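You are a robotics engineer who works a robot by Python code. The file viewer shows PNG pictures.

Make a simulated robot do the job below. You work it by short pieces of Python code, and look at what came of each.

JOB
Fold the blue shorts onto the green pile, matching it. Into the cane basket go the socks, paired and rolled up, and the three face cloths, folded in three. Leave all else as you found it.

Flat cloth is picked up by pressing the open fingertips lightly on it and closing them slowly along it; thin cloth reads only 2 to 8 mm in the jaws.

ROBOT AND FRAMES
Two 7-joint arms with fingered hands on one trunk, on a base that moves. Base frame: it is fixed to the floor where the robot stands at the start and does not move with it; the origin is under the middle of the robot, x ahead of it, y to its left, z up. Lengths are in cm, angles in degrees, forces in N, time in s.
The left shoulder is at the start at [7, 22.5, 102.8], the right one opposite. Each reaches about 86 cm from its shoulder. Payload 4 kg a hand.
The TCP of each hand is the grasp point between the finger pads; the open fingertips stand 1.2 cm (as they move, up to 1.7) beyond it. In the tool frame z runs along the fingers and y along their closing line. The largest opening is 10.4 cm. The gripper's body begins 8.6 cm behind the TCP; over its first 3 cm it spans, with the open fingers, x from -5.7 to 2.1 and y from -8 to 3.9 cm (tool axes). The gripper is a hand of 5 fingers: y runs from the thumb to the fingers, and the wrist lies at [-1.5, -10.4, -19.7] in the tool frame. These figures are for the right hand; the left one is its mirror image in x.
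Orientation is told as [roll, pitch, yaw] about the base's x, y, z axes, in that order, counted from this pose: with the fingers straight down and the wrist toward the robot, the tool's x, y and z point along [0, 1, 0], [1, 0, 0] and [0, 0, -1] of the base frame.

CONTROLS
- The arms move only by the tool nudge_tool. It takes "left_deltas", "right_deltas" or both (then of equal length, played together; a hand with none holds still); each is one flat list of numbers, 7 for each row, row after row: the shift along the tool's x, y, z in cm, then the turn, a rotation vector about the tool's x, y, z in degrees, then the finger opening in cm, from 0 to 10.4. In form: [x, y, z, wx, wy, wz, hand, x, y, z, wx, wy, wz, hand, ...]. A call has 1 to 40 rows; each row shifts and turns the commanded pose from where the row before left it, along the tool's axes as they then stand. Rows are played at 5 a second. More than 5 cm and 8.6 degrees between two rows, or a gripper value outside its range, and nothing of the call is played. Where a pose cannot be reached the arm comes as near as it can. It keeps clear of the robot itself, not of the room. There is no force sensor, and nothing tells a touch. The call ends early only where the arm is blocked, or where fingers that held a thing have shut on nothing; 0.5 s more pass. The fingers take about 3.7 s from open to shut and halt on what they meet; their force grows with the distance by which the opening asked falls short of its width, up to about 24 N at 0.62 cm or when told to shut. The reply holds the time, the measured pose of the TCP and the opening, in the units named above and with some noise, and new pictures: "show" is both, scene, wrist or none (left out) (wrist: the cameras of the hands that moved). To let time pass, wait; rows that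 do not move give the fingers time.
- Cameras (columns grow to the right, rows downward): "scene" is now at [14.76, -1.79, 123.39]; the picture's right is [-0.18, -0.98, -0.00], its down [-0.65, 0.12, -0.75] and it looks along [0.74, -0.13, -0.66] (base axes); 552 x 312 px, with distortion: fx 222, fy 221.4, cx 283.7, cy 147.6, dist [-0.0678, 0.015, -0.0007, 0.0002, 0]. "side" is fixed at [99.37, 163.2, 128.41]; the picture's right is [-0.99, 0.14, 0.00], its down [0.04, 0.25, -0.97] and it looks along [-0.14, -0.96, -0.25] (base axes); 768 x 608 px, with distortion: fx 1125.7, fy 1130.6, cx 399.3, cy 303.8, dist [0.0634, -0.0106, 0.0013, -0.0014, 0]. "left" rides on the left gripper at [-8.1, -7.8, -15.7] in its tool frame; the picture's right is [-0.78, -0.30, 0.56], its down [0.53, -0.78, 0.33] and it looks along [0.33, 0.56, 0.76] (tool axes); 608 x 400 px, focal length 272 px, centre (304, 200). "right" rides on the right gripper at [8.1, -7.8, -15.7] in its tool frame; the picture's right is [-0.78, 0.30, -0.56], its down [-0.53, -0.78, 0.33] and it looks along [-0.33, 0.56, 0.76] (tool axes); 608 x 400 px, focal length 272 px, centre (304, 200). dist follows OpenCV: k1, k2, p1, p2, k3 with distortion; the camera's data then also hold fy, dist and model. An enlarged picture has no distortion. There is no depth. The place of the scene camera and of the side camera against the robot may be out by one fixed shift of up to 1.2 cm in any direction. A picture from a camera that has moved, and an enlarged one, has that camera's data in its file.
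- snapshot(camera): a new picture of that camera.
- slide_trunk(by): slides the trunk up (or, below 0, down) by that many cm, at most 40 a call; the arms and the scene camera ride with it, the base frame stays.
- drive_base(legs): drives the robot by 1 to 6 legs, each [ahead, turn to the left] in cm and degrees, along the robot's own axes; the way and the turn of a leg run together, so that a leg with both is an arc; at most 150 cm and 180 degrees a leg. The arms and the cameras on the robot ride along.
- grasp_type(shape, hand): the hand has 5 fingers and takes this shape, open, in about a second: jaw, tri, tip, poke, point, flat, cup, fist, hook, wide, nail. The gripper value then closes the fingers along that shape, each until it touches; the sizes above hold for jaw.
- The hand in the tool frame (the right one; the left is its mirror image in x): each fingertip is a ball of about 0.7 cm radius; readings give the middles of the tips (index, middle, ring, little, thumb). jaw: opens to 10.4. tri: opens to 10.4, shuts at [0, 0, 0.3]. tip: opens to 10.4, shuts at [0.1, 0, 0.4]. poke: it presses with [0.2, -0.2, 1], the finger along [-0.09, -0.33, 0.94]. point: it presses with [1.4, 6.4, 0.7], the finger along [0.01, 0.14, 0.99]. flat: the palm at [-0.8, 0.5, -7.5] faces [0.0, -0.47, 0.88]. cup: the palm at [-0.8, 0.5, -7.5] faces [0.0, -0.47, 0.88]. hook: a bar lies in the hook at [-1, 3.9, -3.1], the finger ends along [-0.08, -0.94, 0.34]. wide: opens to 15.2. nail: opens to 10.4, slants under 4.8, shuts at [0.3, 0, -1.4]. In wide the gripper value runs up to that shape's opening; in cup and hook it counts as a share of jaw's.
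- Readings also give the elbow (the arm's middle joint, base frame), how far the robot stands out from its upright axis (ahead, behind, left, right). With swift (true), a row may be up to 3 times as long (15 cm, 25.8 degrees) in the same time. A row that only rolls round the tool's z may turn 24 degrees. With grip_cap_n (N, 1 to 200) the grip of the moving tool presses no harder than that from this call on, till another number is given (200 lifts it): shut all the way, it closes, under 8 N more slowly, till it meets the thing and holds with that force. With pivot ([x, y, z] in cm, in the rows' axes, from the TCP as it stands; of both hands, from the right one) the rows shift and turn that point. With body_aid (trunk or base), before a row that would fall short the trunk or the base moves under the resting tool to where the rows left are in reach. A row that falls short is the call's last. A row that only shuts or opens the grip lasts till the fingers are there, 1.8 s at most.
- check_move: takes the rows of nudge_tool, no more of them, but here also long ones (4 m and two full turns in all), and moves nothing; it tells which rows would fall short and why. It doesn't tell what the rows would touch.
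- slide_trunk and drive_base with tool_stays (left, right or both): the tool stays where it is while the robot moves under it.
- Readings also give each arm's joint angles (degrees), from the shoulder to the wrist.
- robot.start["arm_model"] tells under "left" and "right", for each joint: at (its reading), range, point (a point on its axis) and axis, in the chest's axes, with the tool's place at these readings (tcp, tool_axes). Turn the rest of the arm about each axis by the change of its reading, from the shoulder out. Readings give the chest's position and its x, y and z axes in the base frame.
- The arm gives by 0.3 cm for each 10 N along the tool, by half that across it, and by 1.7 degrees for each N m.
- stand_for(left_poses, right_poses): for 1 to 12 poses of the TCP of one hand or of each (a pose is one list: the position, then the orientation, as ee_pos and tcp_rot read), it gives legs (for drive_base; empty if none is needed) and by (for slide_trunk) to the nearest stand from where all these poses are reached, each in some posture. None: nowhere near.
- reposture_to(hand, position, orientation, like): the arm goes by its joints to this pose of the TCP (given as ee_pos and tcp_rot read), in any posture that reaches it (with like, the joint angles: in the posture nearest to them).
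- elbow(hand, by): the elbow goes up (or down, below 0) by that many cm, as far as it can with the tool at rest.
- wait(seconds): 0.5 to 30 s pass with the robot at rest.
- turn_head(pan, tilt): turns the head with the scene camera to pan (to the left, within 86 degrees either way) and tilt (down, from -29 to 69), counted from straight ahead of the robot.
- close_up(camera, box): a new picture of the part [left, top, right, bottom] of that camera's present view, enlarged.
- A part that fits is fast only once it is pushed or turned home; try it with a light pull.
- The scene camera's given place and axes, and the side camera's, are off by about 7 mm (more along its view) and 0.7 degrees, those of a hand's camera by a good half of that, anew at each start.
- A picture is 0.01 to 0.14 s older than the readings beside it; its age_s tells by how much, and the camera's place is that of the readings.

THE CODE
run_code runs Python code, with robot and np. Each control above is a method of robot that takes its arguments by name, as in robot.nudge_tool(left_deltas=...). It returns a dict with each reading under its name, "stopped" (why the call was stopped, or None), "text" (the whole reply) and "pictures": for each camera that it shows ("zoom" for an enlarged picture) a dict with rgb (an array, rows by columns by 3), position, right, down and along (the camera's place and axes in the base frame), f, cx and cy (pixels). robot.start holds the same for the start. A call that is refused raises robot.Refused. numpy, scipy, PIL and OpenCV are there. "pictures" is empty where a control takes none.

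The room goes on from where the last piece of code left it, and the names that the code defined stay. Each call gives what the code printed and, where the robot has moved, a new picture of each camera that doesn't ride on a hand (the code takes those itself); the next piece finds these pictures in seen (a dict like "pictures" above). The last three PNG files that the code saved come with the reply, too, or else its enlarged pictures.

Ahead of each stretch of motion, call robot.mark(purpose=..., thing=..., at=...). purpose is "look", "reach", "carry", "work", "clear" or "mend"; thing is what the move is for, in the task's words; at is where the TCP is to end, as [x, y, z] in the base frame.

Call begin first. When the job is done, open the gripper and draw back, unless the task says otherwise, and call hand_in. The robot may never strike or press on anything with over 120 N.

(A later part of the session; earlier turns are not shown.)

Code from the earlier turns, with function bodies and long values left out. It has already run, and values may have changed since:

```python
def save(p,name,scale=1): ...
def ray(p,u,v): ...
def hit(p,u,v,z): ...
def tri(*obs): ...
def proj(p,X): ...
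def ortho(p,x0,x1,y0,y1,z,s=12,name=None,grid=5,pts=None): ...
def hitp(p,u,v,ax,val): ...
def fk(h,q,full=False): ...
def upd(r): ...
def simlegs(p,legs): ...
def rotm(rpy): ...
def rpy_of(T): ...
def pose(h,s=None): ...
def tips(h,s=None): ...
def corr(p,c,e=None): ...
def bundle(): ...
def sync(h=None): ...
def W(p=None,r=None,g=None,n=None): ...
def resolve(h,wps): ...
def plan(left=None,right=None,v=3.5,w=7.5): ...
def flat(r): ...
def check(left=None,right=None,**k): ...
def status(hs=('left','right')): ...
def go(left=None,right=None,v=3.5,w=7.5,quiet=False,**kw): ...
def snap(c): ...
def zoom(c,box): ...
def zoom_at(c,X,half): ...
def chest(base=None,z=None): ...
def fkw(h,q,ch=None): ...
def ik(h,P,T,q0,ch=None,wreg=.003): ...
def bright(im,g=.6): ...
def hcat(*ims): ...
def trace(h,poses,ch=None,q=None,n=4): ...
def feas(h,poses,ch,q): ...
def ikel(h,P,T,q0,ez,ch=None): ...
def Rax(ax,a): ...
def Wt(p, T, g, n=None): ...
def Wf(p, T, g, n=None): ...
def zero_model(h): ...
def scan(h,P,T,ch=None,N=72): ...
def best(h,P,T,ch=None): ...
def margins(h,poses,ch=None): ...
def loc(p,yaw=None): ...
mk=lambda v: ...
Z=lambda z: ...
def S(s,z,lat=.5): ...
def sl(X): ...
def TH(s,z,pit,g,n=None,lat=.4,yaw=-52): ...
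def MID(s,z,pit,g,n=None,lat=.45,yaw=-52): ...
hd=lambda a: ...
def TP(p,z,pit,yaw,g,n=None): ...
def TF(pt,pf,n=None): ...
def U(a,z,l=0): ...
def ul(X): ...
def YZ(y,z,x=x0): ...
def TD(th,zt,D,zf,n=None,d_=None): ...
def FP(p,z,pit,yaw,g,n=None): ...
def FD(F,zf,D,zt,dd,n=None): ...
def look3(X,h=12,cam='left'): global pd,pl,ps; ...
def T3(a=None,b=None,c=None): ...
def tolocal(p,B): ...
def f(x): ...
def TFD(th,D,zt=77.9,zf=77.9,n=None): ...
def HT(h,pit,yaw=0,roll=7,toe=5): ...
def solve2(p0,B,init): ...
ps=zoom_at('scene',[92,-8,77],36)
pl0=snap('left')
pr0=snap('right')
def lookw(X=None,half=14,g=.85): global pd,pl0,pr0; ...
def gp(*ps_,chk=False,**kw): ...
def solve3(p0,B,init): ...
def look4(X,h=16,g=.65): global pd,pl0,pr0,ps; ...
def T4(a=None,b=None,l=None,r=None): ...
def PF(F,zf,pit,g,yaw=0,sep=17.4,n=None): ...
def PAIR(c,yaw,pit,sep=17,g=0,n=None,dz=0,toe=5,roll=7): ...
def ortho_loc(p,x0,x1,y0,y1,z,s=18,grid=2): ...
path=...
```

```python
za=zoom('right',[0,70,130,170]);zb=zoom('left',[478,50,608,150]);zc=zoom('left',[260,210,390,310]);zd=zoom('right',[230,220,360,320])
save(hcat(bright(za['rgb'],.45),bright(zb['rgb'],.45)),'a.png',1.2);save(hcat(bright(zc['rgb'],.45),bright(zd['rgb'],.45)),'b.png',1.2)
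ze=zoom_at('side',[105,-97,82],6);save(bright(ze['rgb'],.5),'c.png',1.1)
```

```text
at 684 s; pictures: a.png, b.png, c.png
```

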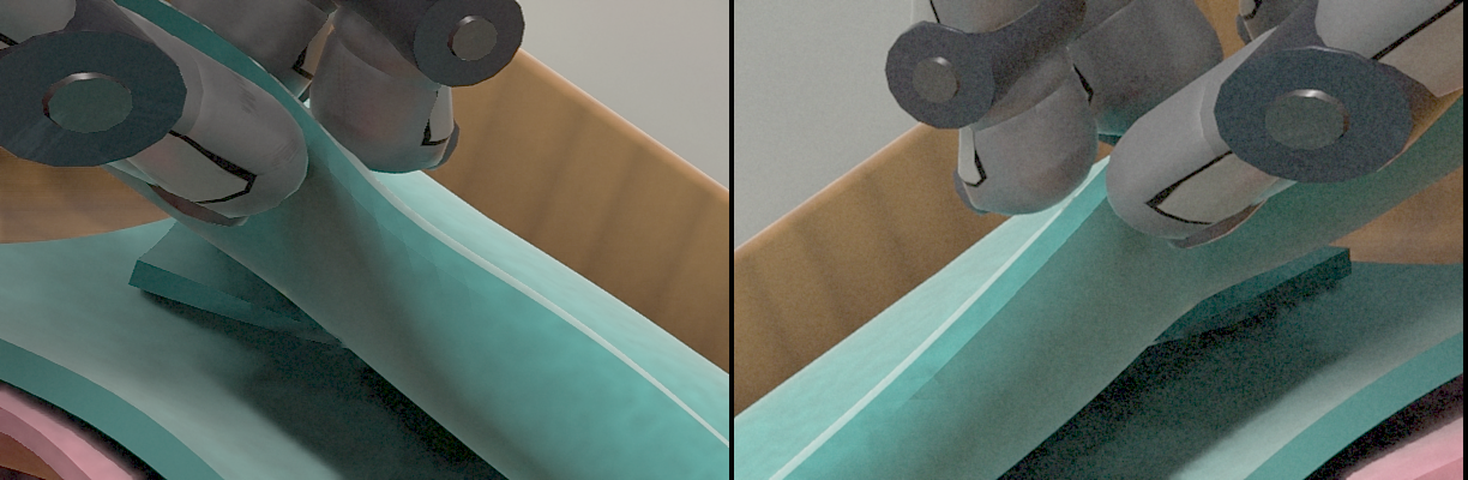

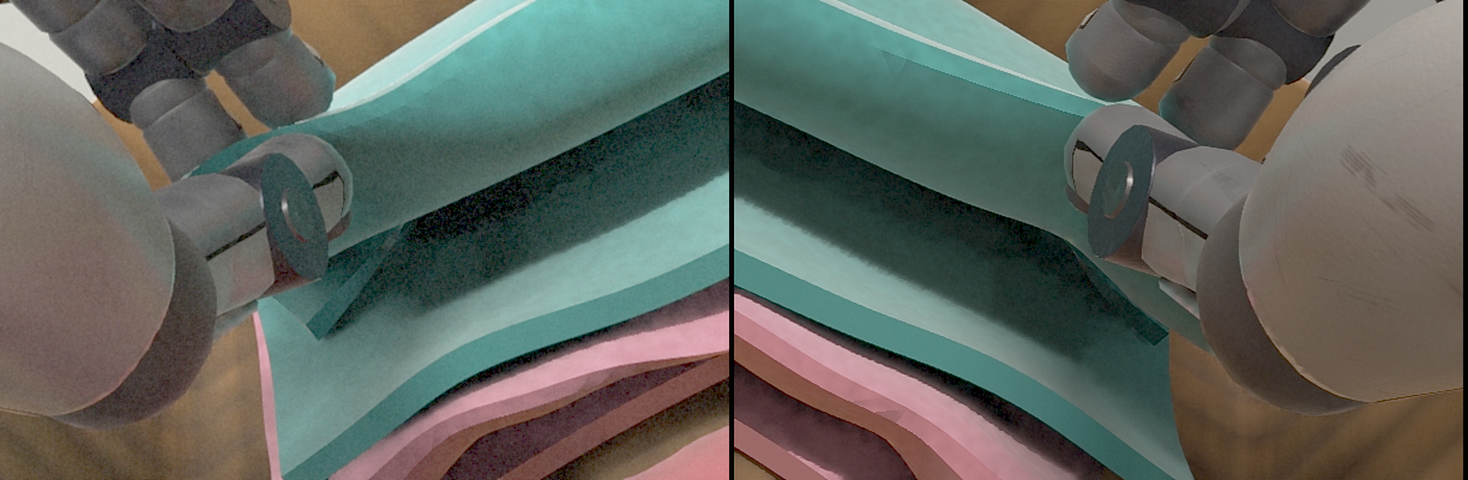

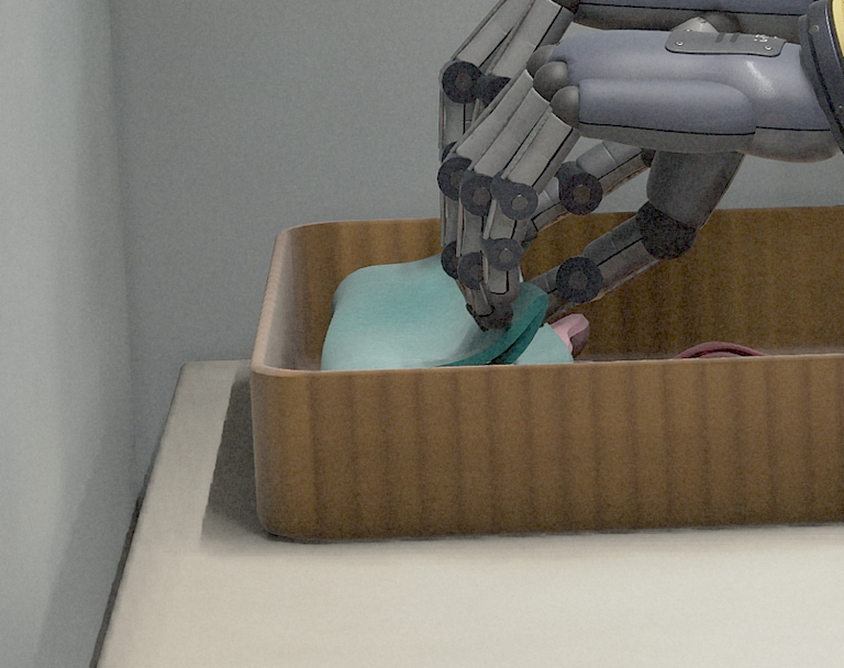

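```python
print(za['rgb'].shape)
Wz=za['rgb'].shape[1]+4
print('left corner',tri((za,133/1.2,283/1.2),(zc,318/1.2,338/1.2)))
print('right corner',tri((zb,1348/1.2-Wz,272/1.2),(zd,1157/1.2-Wz,343/1.2)))
print('left inner',hit(za,345/1.2,347/1.2,78.5).round(1),'right inner',hit(zb,1150/1.2-Wz,345/1.2,78.5).round(1))
path=[PAIR([104.5,-108.3,86.6],0,-33,17.5,dz=-1.0,n=3),PAIR([109.3,-108.3,88.2],0,-35,17.5,dz=-1.0,n=4)]
more=[PAIR([110,-108.3,85.6],0,-37,17.5,dz=-1.2,n=3)]
gp(*(path+more),chk=True)
trace('right',[(np.round(p[1]['p'],1),p[1]['r']) for p in path+more]);trace('left',[(np.round(p[0]['p'],1),p[0]['r']) for p in path+more])
```

```text
(400, 608, 3)
left corner (array([103.52, -97.69,  78.81]), [0.05, 0.05])
right corner (array([ 105.41, -121.11,   78.11]), [0.03, 0.03])
left inner [105.2 -99.3  78.5] right inner [ 106.  -118.7   78.5]
10 rows: every row is in reach
left fingertips at the last pose, as now bent (base frame): [[111.1, -100.3, 85.5], [110.9, -98.7, 85.3], [110.7, -96.9, 85.1], [110.4, -95.3, 86.2], [109.6, -99.8, 84.7]]
right fingertips at the last pose, as now bent (base frame): [[111.0, -116.2, 86.6], [111.3, -118.0, 86.5], [110.9, -119.7, 86.4], [110.4, -121.3, 87.4], [109.7, -117.0, 86.0]]
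right [ 104.5 -117.    87.1] q [ 68.  28. -59.  53. 100. -29. -36.] err 0.0 elb [  55. -115.   97.] wr [  86. -122.   98.]
right [ 109.3 -117.    88.7] q [ 73.  16. -53.  32. 106. -33. -53.] err 0.0 elb [  61. -111.   99.] wr [  90. -122.   99.]
right [ 110.  -117.    86.2] q [ 71.  12. -46.  25. 111. -33. -66.] err 0.0 elb [  62. -109.   98.] wr [  90. -122.   96.]
left [104.5 -99.6  86.1] q [ 80.   5. -95.  73.  12. -85. 101.] err 0.0 elb [ 87. -64. 102.] wr [ 85. -95.  97.]
left [109.3 -99.6  87.7] q [ 82.   5. -95.  65.  12. -78.  98.] err 0.0 elb [ 87. -64. 103.] wr [ 90. -95.  98.]
left [110.  -99.6  85. ] q [ 79.   4. -97.  62.   8. -76. 101.] err 0.0 elb [ 87. -65. 101.] wr [ 90. -95.  94.]
at 684 s; pictures: scene, side
```

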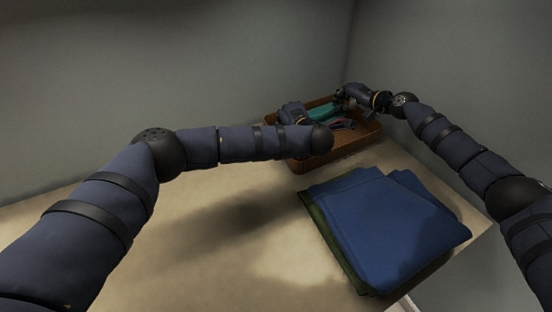

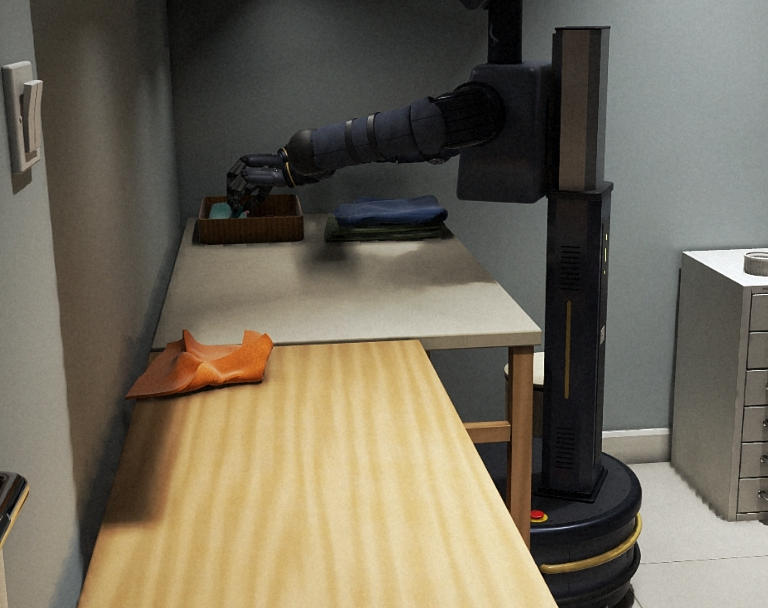

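```python
robot.mark(purpose='mend',thing='teal face cloth',at=[109.3,-99.6,87.7])
gp(*path)
look4([105,-108,83],16)
```

```text
left pos [109.2  -99.55  87.72] rot [-3.5, -34.7, -6.2] w 0.79 err [-0.1   0.    0.02] 0.2 q [81.5, 4.9, -94.7, 65.4, 11.4, -78.0, 98.0] elb [87.4, -64.1, 102.6]
   tips [[-0.66, 1.34, 0.4], [1.0, 0.89, 0.3], [2.74, 0.55, 0.09], [4.24, 0.69, -1.1], [-0.28, -0.45, 0.11]] low z [87.49 87.23 87.12 88.1  86.69]
right pos [ 109.33 -117.07   88.75] rot [3.5, -34.8, 6.1] w 0.79 err [ 0.03 -0.02  0.05] 0.0 q [72.3, 16.0, -51.3, 32.1, 104.9, -33.5, -53.0] elb [61.0, -110.6, 99.1]
   tips [[0.68, 1.1, 0.43], [-1.13, 1.01, 0.42], [-2.67, 0.63, 0.14], [-4.22, 0.7, -1.19], [0.1, -0.33, 0.0]] low z [88.36 88.23 88.16 89.21 87.87]
t 686.7 base [41.45, -66.32, -27.6] chest z 107.65
at 687 s; pictures: scene, side, a.png, b.png, c.png
```

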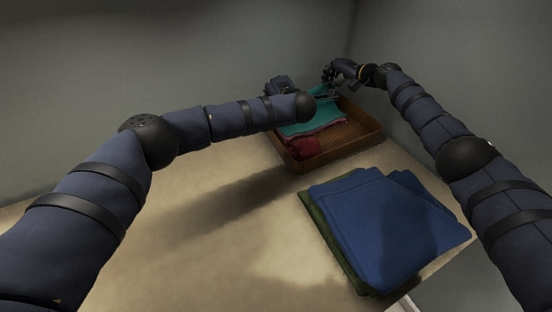

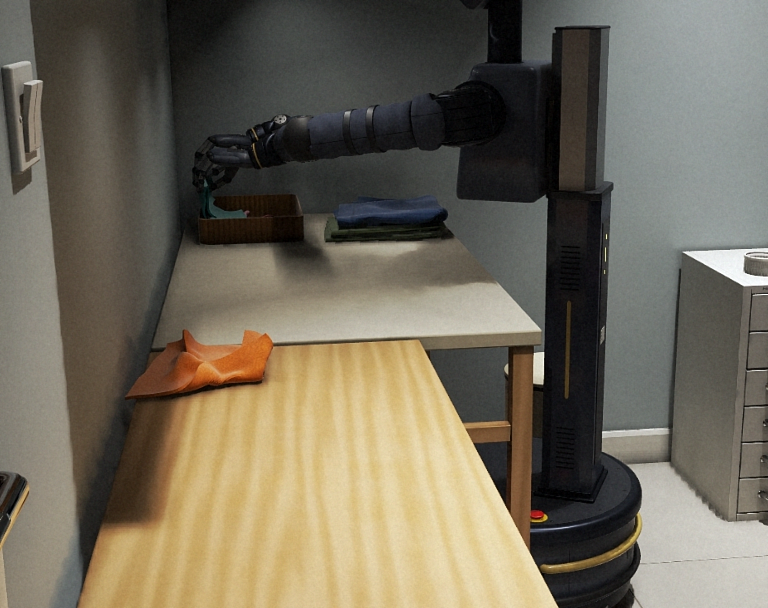

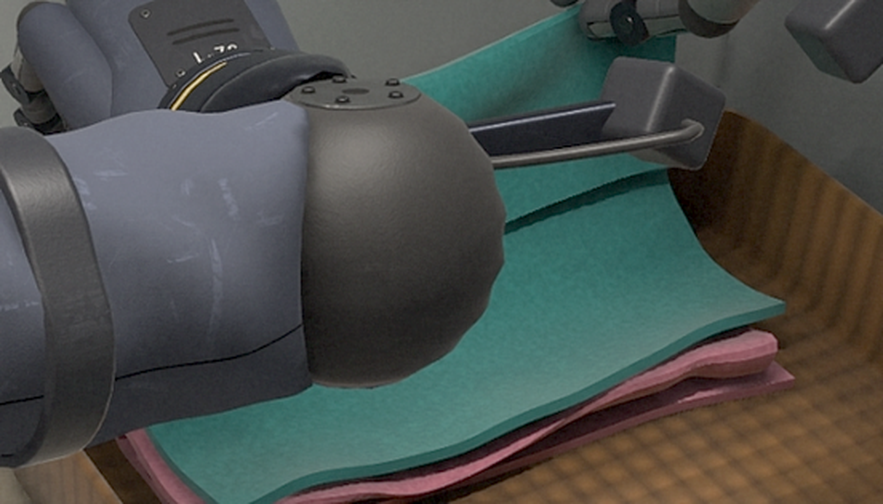

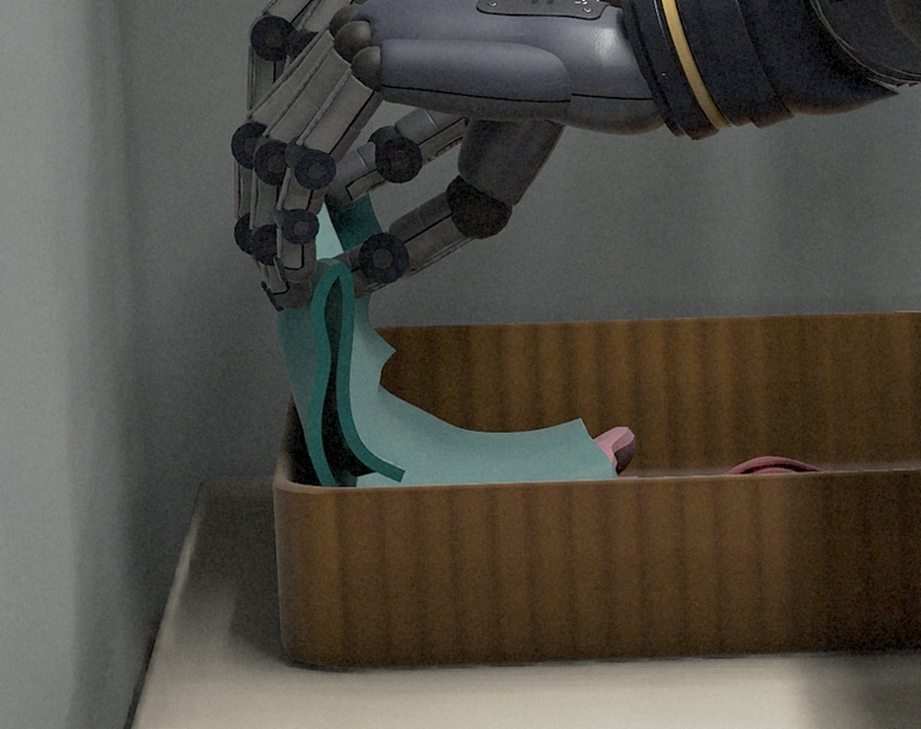

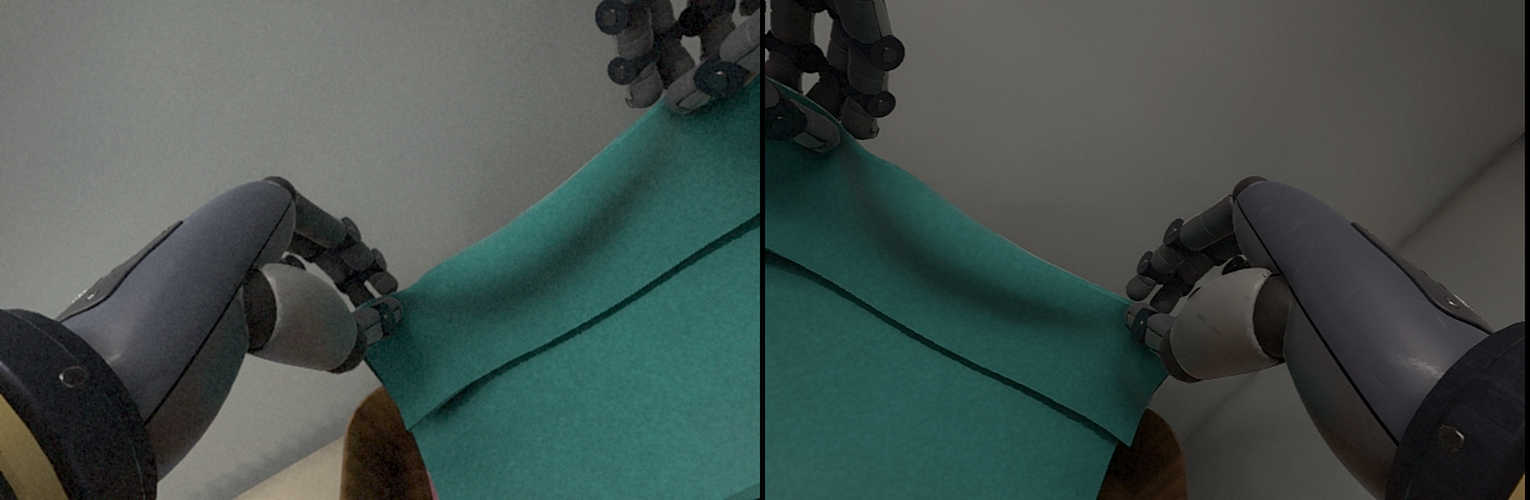

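```python
robot.mark(purpose='work',thing='teal face cloth',at=[101,-99.6,82])
path=[PAIR([110.2,-108.3,85.7],-2,-37,17.5,dz=-1.2,n=3)]
gp(*path,chk=True);gp(*path)
look4([105,-108,82],15)
print(T4(b=(400,470),l=(408,430)))
```

```text
3 rows: every row is in reach
left fingertips at the last pose, as now bent (base frame): [[111.6, -100.4, 85.6], [111.5, -98.7, 85.3], [111.3, -97.0, 85.2], [111.0, -95.3, 86.3], [110.1, -99.8, 84.8]]
right fingertips at the last pose, as now bent (base frame): [[110.9, -116.3, 86.7], [111.1, -118.1, 86.6], [110.7, -119.7, 86.5], [110.2, -121.3, 87.5], [109.6, -117.0, 86.1]]
left pos [110.36 -99.58  85.03] rot [-3.3, -36.8, -8.5] w 0.79 err [-0.15 -0.02 -0.07] 0.3 q [78.8, 5.2, -96.5, 62.9, 6.8, -73.1, 100.4] elb [87.2, -63.8, 101.0]
   tips [[-0.66, 1.34, 0.4], [1.0, 0.89, 0.3], [2.74, 0.55, 0.09], [4.24, 0.69, -1.1], [-0.28, -0.45, 0.11]] low z [84.84 84.58 84.46 85.43 83.99]
right pos [ 109.89 -117.     86.31] rot [3.0, -36.8, 4.4] w 0.79 err [-0.    0.04  0.01] 0.2 q [69.2, 14.1, -48.0, 30.5, 106.1, -29.8, -58.6] elb [61.2, -109.6, 97.4]
   tips [[0.68, 1.1, 0.43], [-1.13, 1.01, 0.42], [-2.67, 0.63, 0.14], [-4.22, 0.7, -1.19], [0.1, -0.33, 0.0]] low z [85.95 85.83 85.76 86.8  85.42]
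t 688.0 base [41.45, -66.32, -27.6] chest z 107.65
(array([107.  , -97.56,  80.46]), [0.09, 0.09])
at 688 s; pictures: scene, side, a.png, b.png, c.png
```

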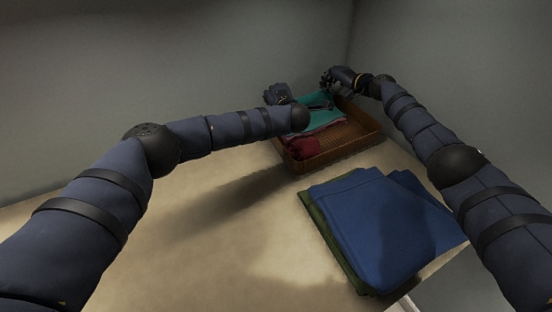

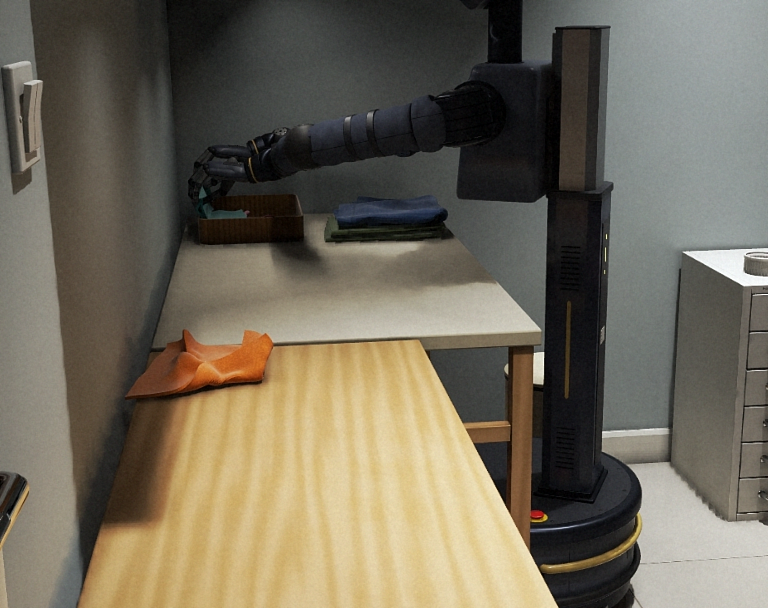

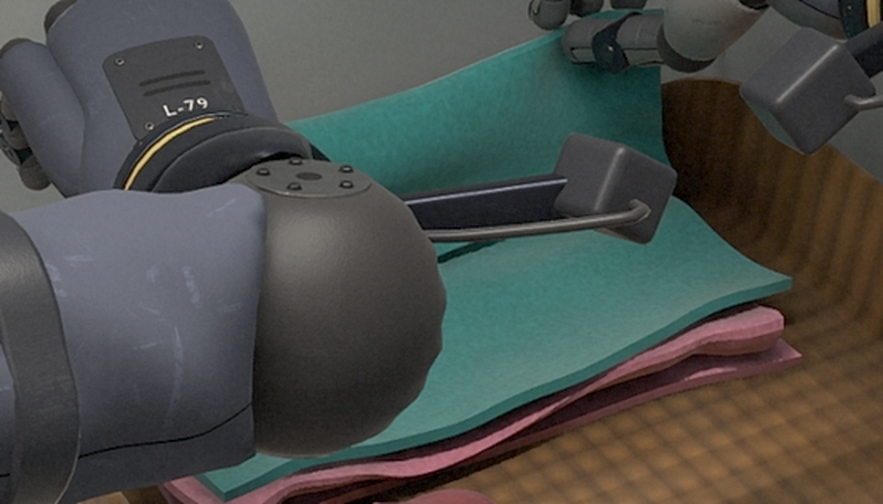

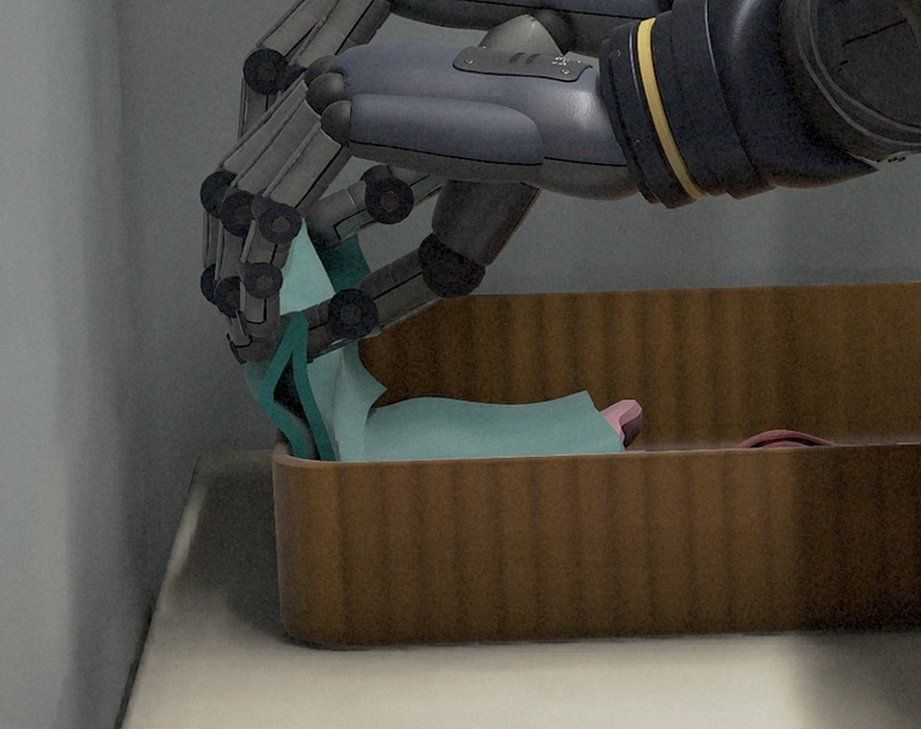

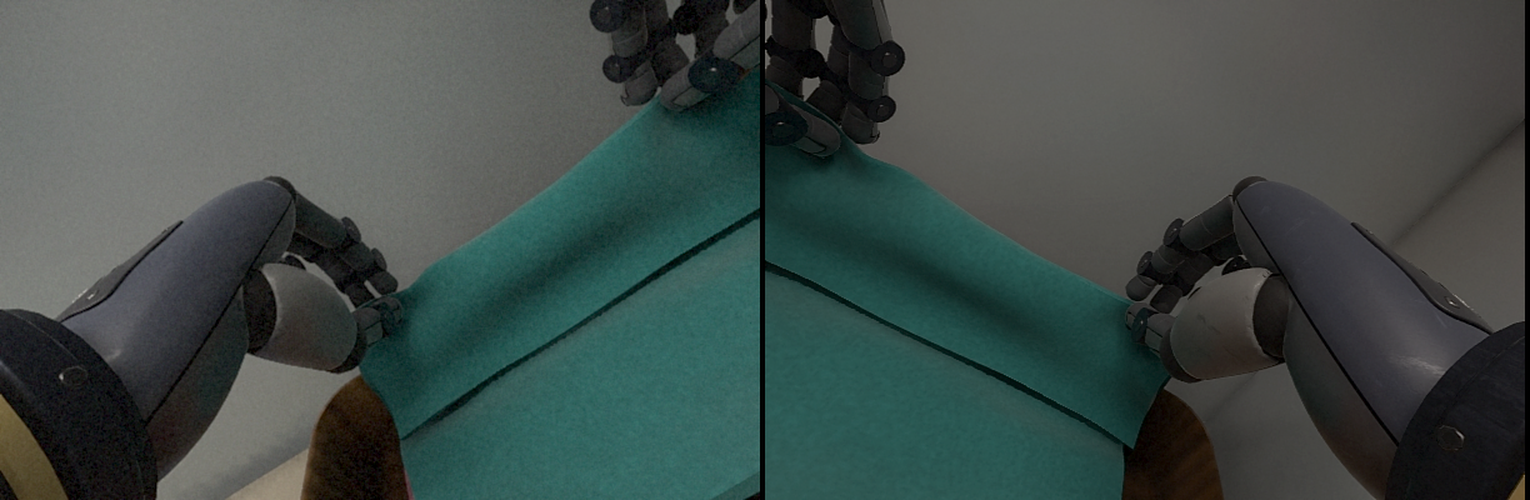

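```python
print('L',hit(pl0,402/1.25,438/1.25,78.9).round(1),'R',T4(b=(386,388),r=(1132,447)))
path=[PAIR([106.6,-108.3,86.0],-1,-36,17.5,dz=-1.1,n=3),PAIR([103.8,-108.3,85.2],0,-35,17.5,dz=-.9,n=3),PAIR([101.6,-108.3,83.3],0,-35,17.5,dz=-.5,n=3)]
gp(*path)
look4([102,-108,81],16)
za=zoom('right',[0,70,130,170]);zb=zoom('left',[478,50,608,150]);zc=zoom('left',[260,210,390,310]);zd=zoom('right',[230,220,360,320])
save(np.vstack([hcat(bright(za['rgb'],.45),bright(zb['rgb'],.45)),hcat(bright(zc['rgb'],.45),bright(zd['rgb'],.45))]),'a.png',1.1)
```

```text
L [108.2 -96.3  78.9] R (array([ 108.14, -121.21,   79.25]), [0.08, 0.08])
left pos [101.4  -99.6   83.01] rot [-3.5, -35.0, -6.2] w 0.79 err [-0.2  -0.05 -0.04] 0.2 q [76.9, 3.2, -98.2, 75.5, 7.5, -89.2, 105.2] elb [86.5, -64.7, 99.8]
   tips [[-0.66, 1.34, 0.4], [1.0, 0.89, 0.3], [2.74, 0.55, 0.09], [4.24, 0.69, -1.1], [-0.28, -0.45, 0.11]] low z [82.78 82.53 82.41 83.39 81.98]
right pos [ 101.61 -117.07   83.57] rot [3.6, -35.0, 6.2] w 0.79 err [ 0.01 -0.02  0.02] 0.2 q [59.9, 32.9, -56.1, 60.6, 101.6, -25.2, -40.7] elb [51.7, -115.8, 94.1]
   tips [[0.68, 1.1, 0.43], [-1.13, 1.01, 0.42], [-2.67, 0.63, 0.14], [-4.22, 0.7, -1.19], [0.1, -0.33, 0.0]] low z [83.18 83.05 82.98 84.03 82.69]
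t 690.2 base [41.45, -66.32, -27.6] chest z 107.53
at 690 s; pictures: scene, side, b.png, c.png, a.png
```

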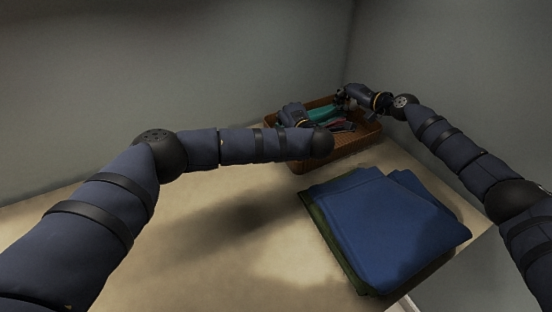

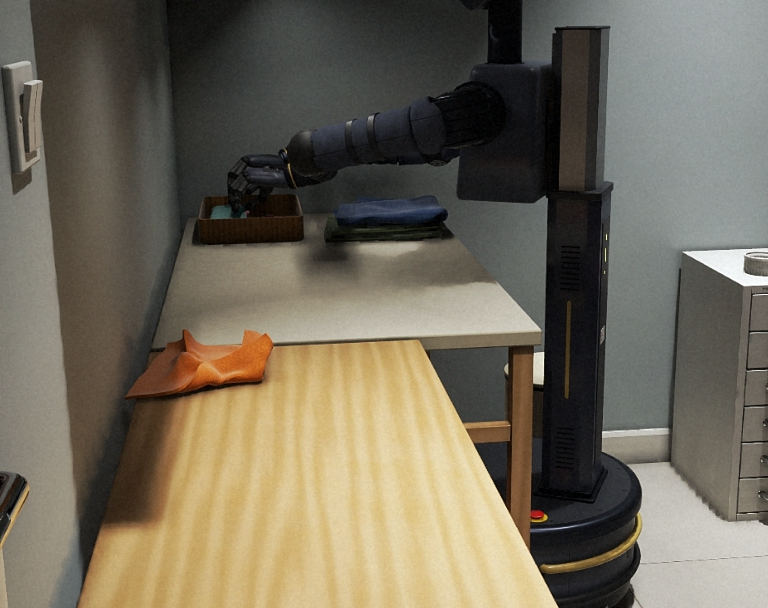

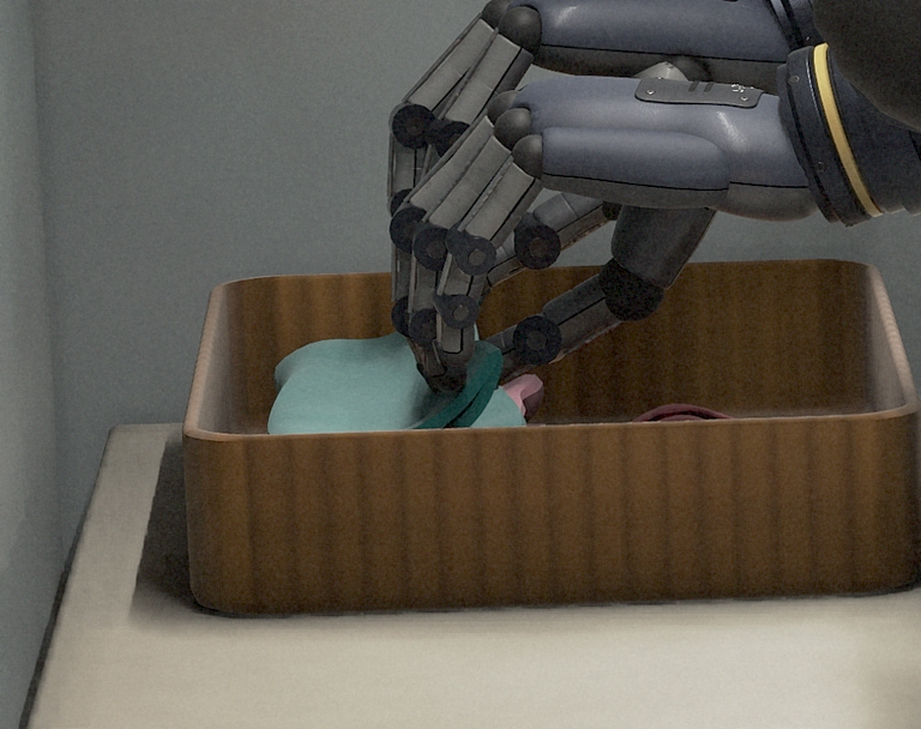

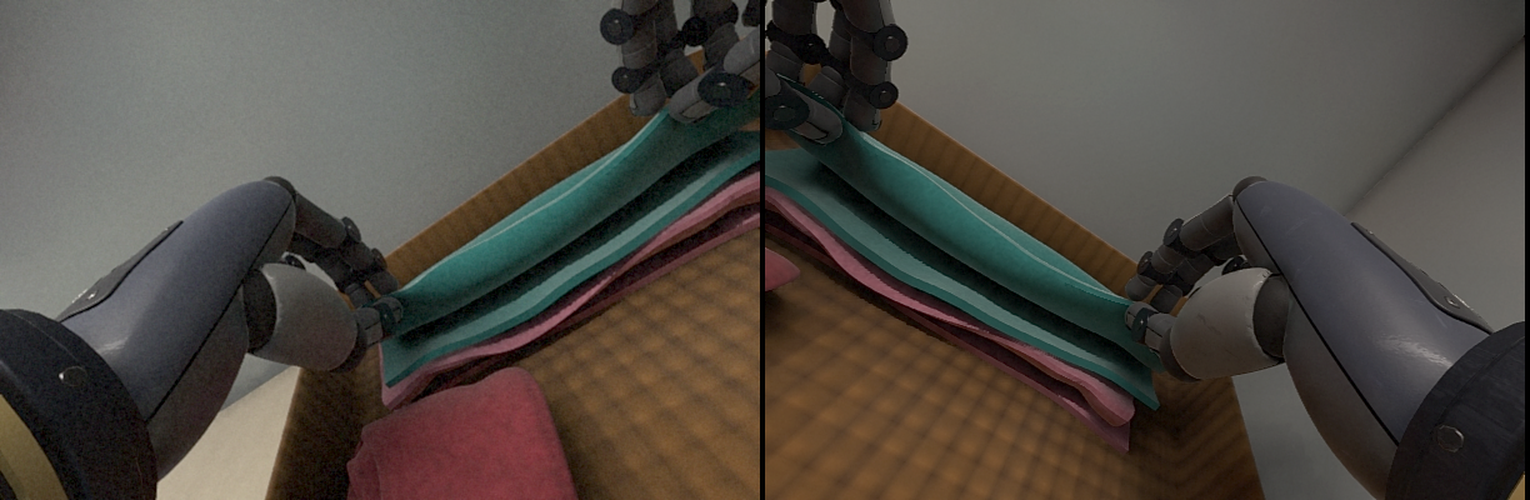

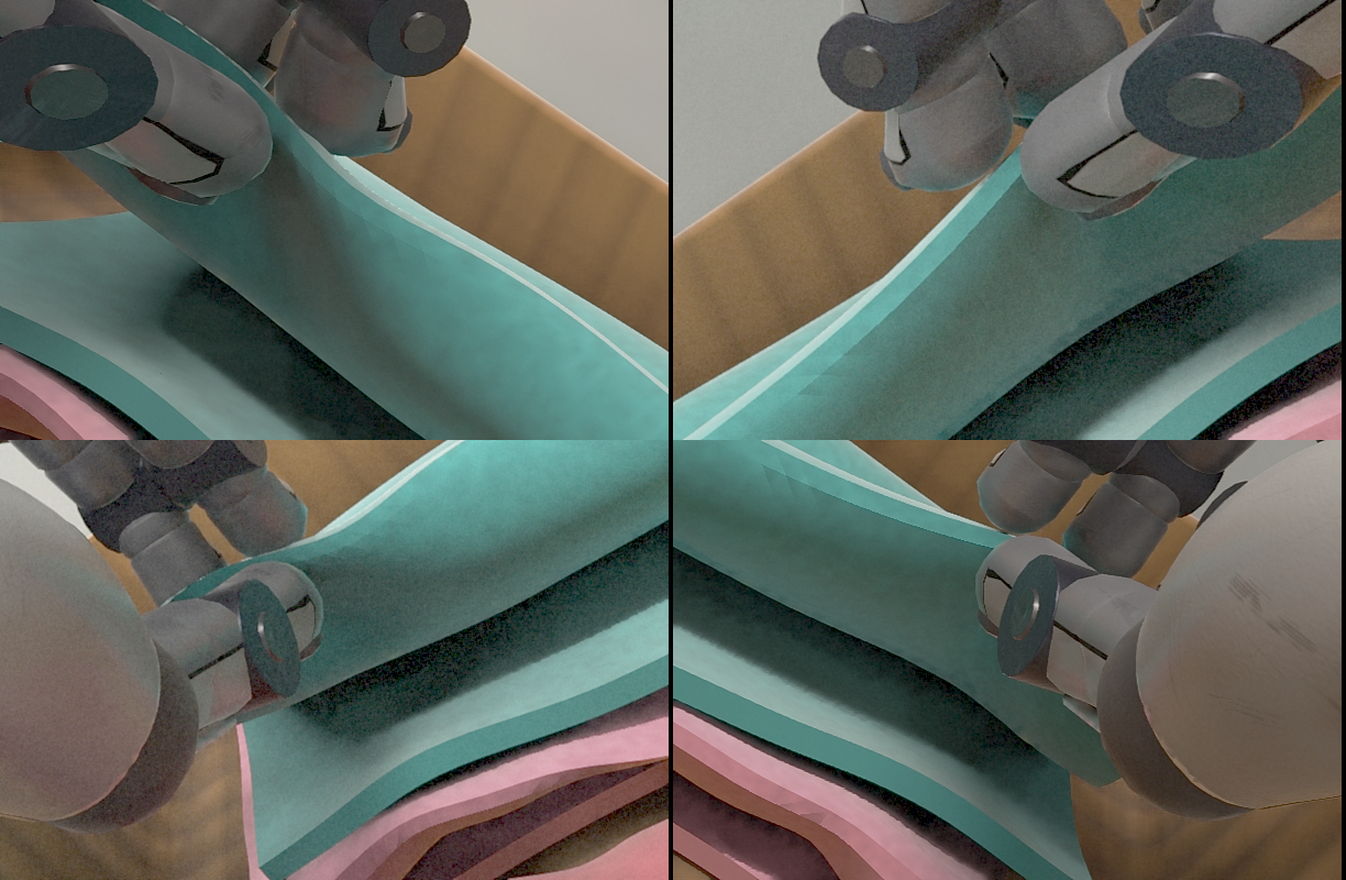

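```python
path=[PAIR([101.0,-108.3,81.5],-1,-34,17.5,dz=-.2,n=2),PAIR([101.0,-108.3,80.4],-1,-30,17.5,n=2)]
rel=[PF([102.0,-108.3],80.4,-19,1.2,-1,sep=17.5,n=3),PF([102.0,-108.3],79.9,-8,2.1,-1,sep=17.5,n=3)]
gp(*(path+rel),chk=True)
gp(*path,quiet=True)
robot.mark(purpose='clear',thing='teal face cloth',at=[98.5,-99.4,90])
gp(*rel,grip_cap_n=200)
look4([102,-108,81],16)
```

```text
10 rows: every row is in reach
left fingertips at the last pose, as now bent (base frame): [[101.5, -100.3, 79.9], [101.3, -98.7, 79.8], [101.1, -96.9, 79.7], [101.3, -95.3, 80.9], [99.8, -99.8, 80.0]]
right fingertips at the last pose, as now bent (base frame): [[101.1, -116.2, 79.9], [101.2, -118.0, 79.7], [100.8, -119.7, 79.8], [100.9, -121.3, 80.9], [99.6, -117.0, 80.1]]
left pos [100.29 -99.47  80.07] rot [-6.1, -8.0, -6.1] w 2.15 err [-0.03  0.05 -0.01] 0.2 q [75.9, 5.6, -86.1, 70.4, 30.8, -80.8, 92.8] elb [87.1, -63.5, 99.6]
   tips [[-0.62, 1.85, 0.38], [1.05, 1.94, 0.36], [2.69, 1.84, 0.1], [4.22, 2.0, -1.17], [-0.02, -1.78, 0.3]] low z [79.32 79.18 79.24 80.36 78.83]
right pos [ 100.01 -117.06   80.14] rot [6.3, -8.0, 3.9] w 2.05 err [ 0.   -0.04  0.06] 0.2 q [73.8, 26.3, -71.7, 46.7, 92.2, -46.2, -20.2] elb [57.0, -114.6, 99.7]
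   tips [[0.61, 1.78, 0.48], [-1.13, 1.8, 0.37], [-2.69, 1.76, 0.12], [-4.28, 1.96, -1.23], [-0.01, -1.74, 0.32]] low z [79.28 79.2  79.27 80.46 78.88]
t 694.0 base [41.45, -66.32, -27.6] chest z 107.55
at 694 s; pictures: scene, side, a.png, b.png, c.png
```

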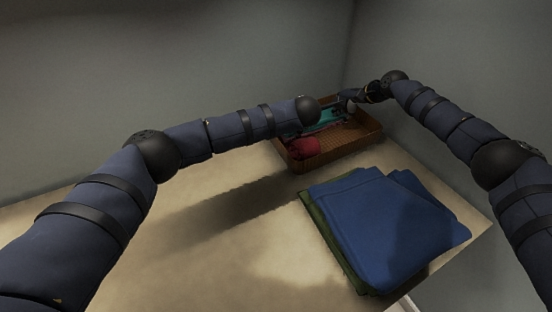

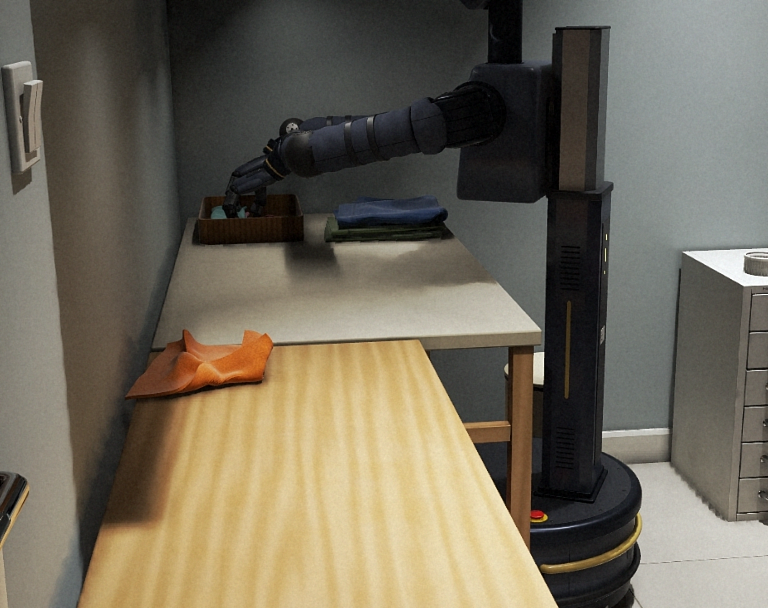

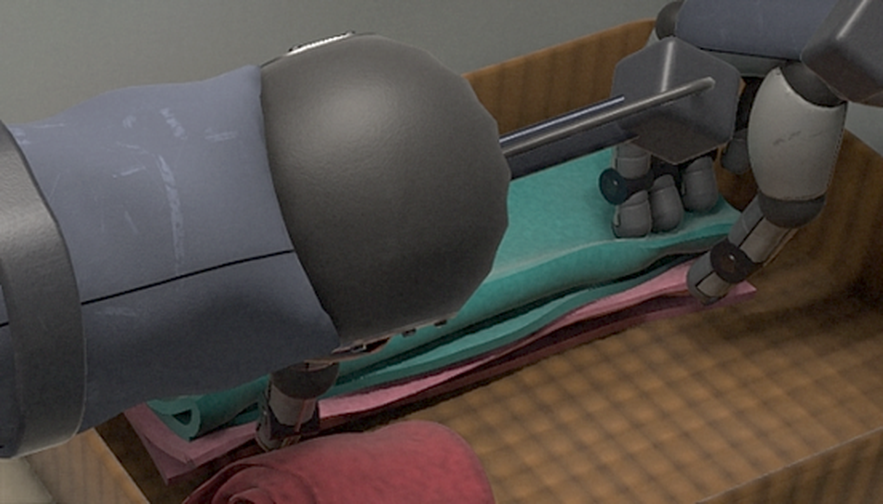

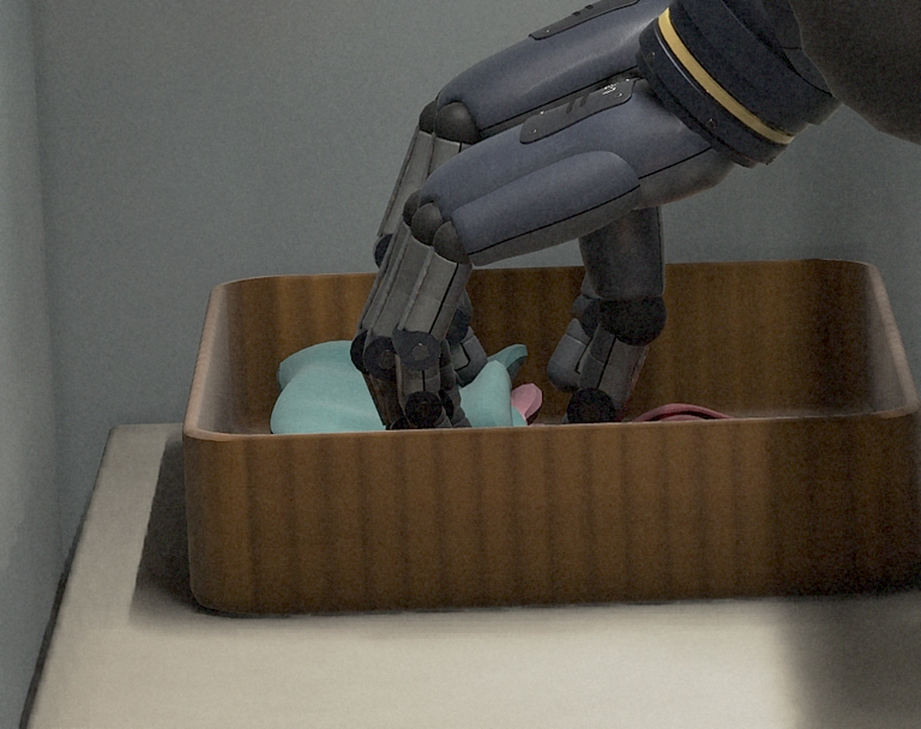

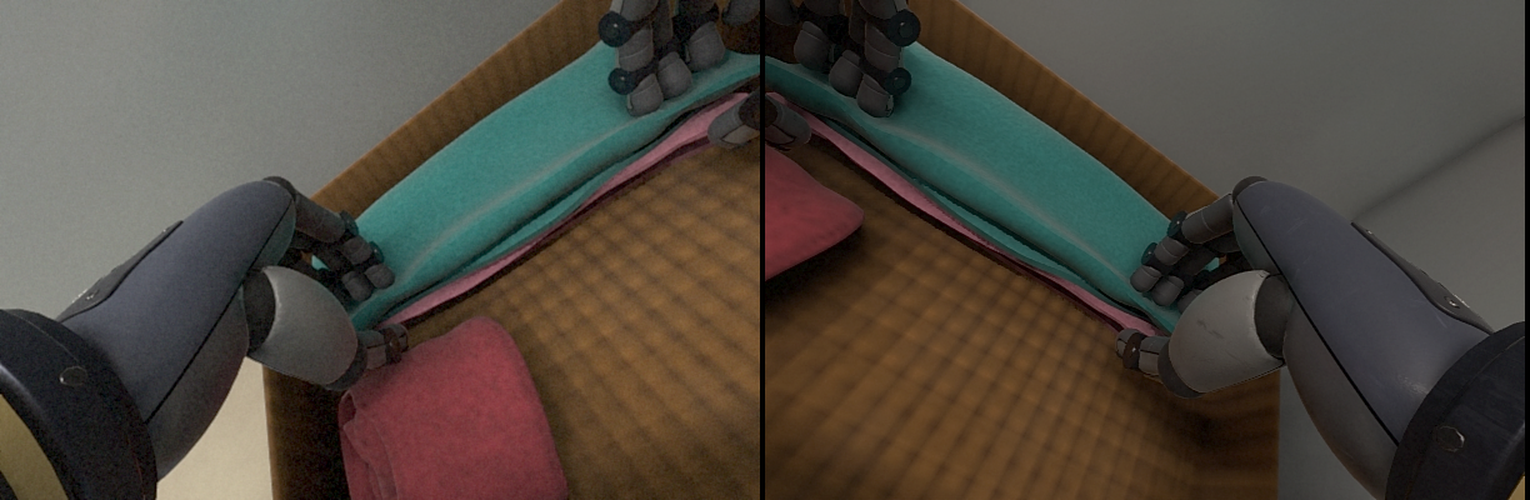

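```python
path=[PAIR([100.2,-108.3,83],-1,-8,17.5,2.2,n=3),PAIR([98.5,-108.3,90],-1,-10,17.8,3.8,n=3)]
gp(*path)
look4([103,-108,79],16)
im1=ortho(pl0,86,112,-125,-92,80,s=18,grid=2);im2=ortho(pr0,86,112,-125,-92,80,s=18,grid=2)
save(bright(hcat(im1,im2)),'b.png',1.2)
```

```text
left pos [ 98.56 -99.31  90.03] rot [-6.3, -10.1, -6.1] w 3.7 err [-0.1   0.09  0.03] 0.2 q [83.5, 6.4, -81.3, 78.1, 34.7, -91.2, 90.8] elb [88.0, -63.4, 104.2]
   tips [[-0.57, 2.67, 0.42], [1.12, 2.61, 0.39], [2.69, 2.76, 0.11], [4.2, 2.93, -1.16], [0.1, -2.7, 0.28]] low z [89.45 89.29 89.42 90.53 88.57]
right pos [  98.33 -117.24   90.04] rot [6.0, -9.9, 3.9] w 3.37 err [-0.01 -0.04  0.04] 0.2 q [81.7, 33.6, -72.7, 58.9, 91.3, -51.7, -10.9] elb [54.4, -117.4, 104.0]
   tips [[0.59, 2.47, 0.5], [-1.11, 2.56, 0.41], [-2.76, 2.77, 0.13], [-4.31, 2.93, -1.23], [0.04, -2.6, 0.27]] low z [89.34 89.26 89.4  90.6  88.63]
t 696.3 base [41.45, -66.32, -27.6] chest z 107.58
at 696 s; pictures: scene, side, a.png, c.png, b.png
```

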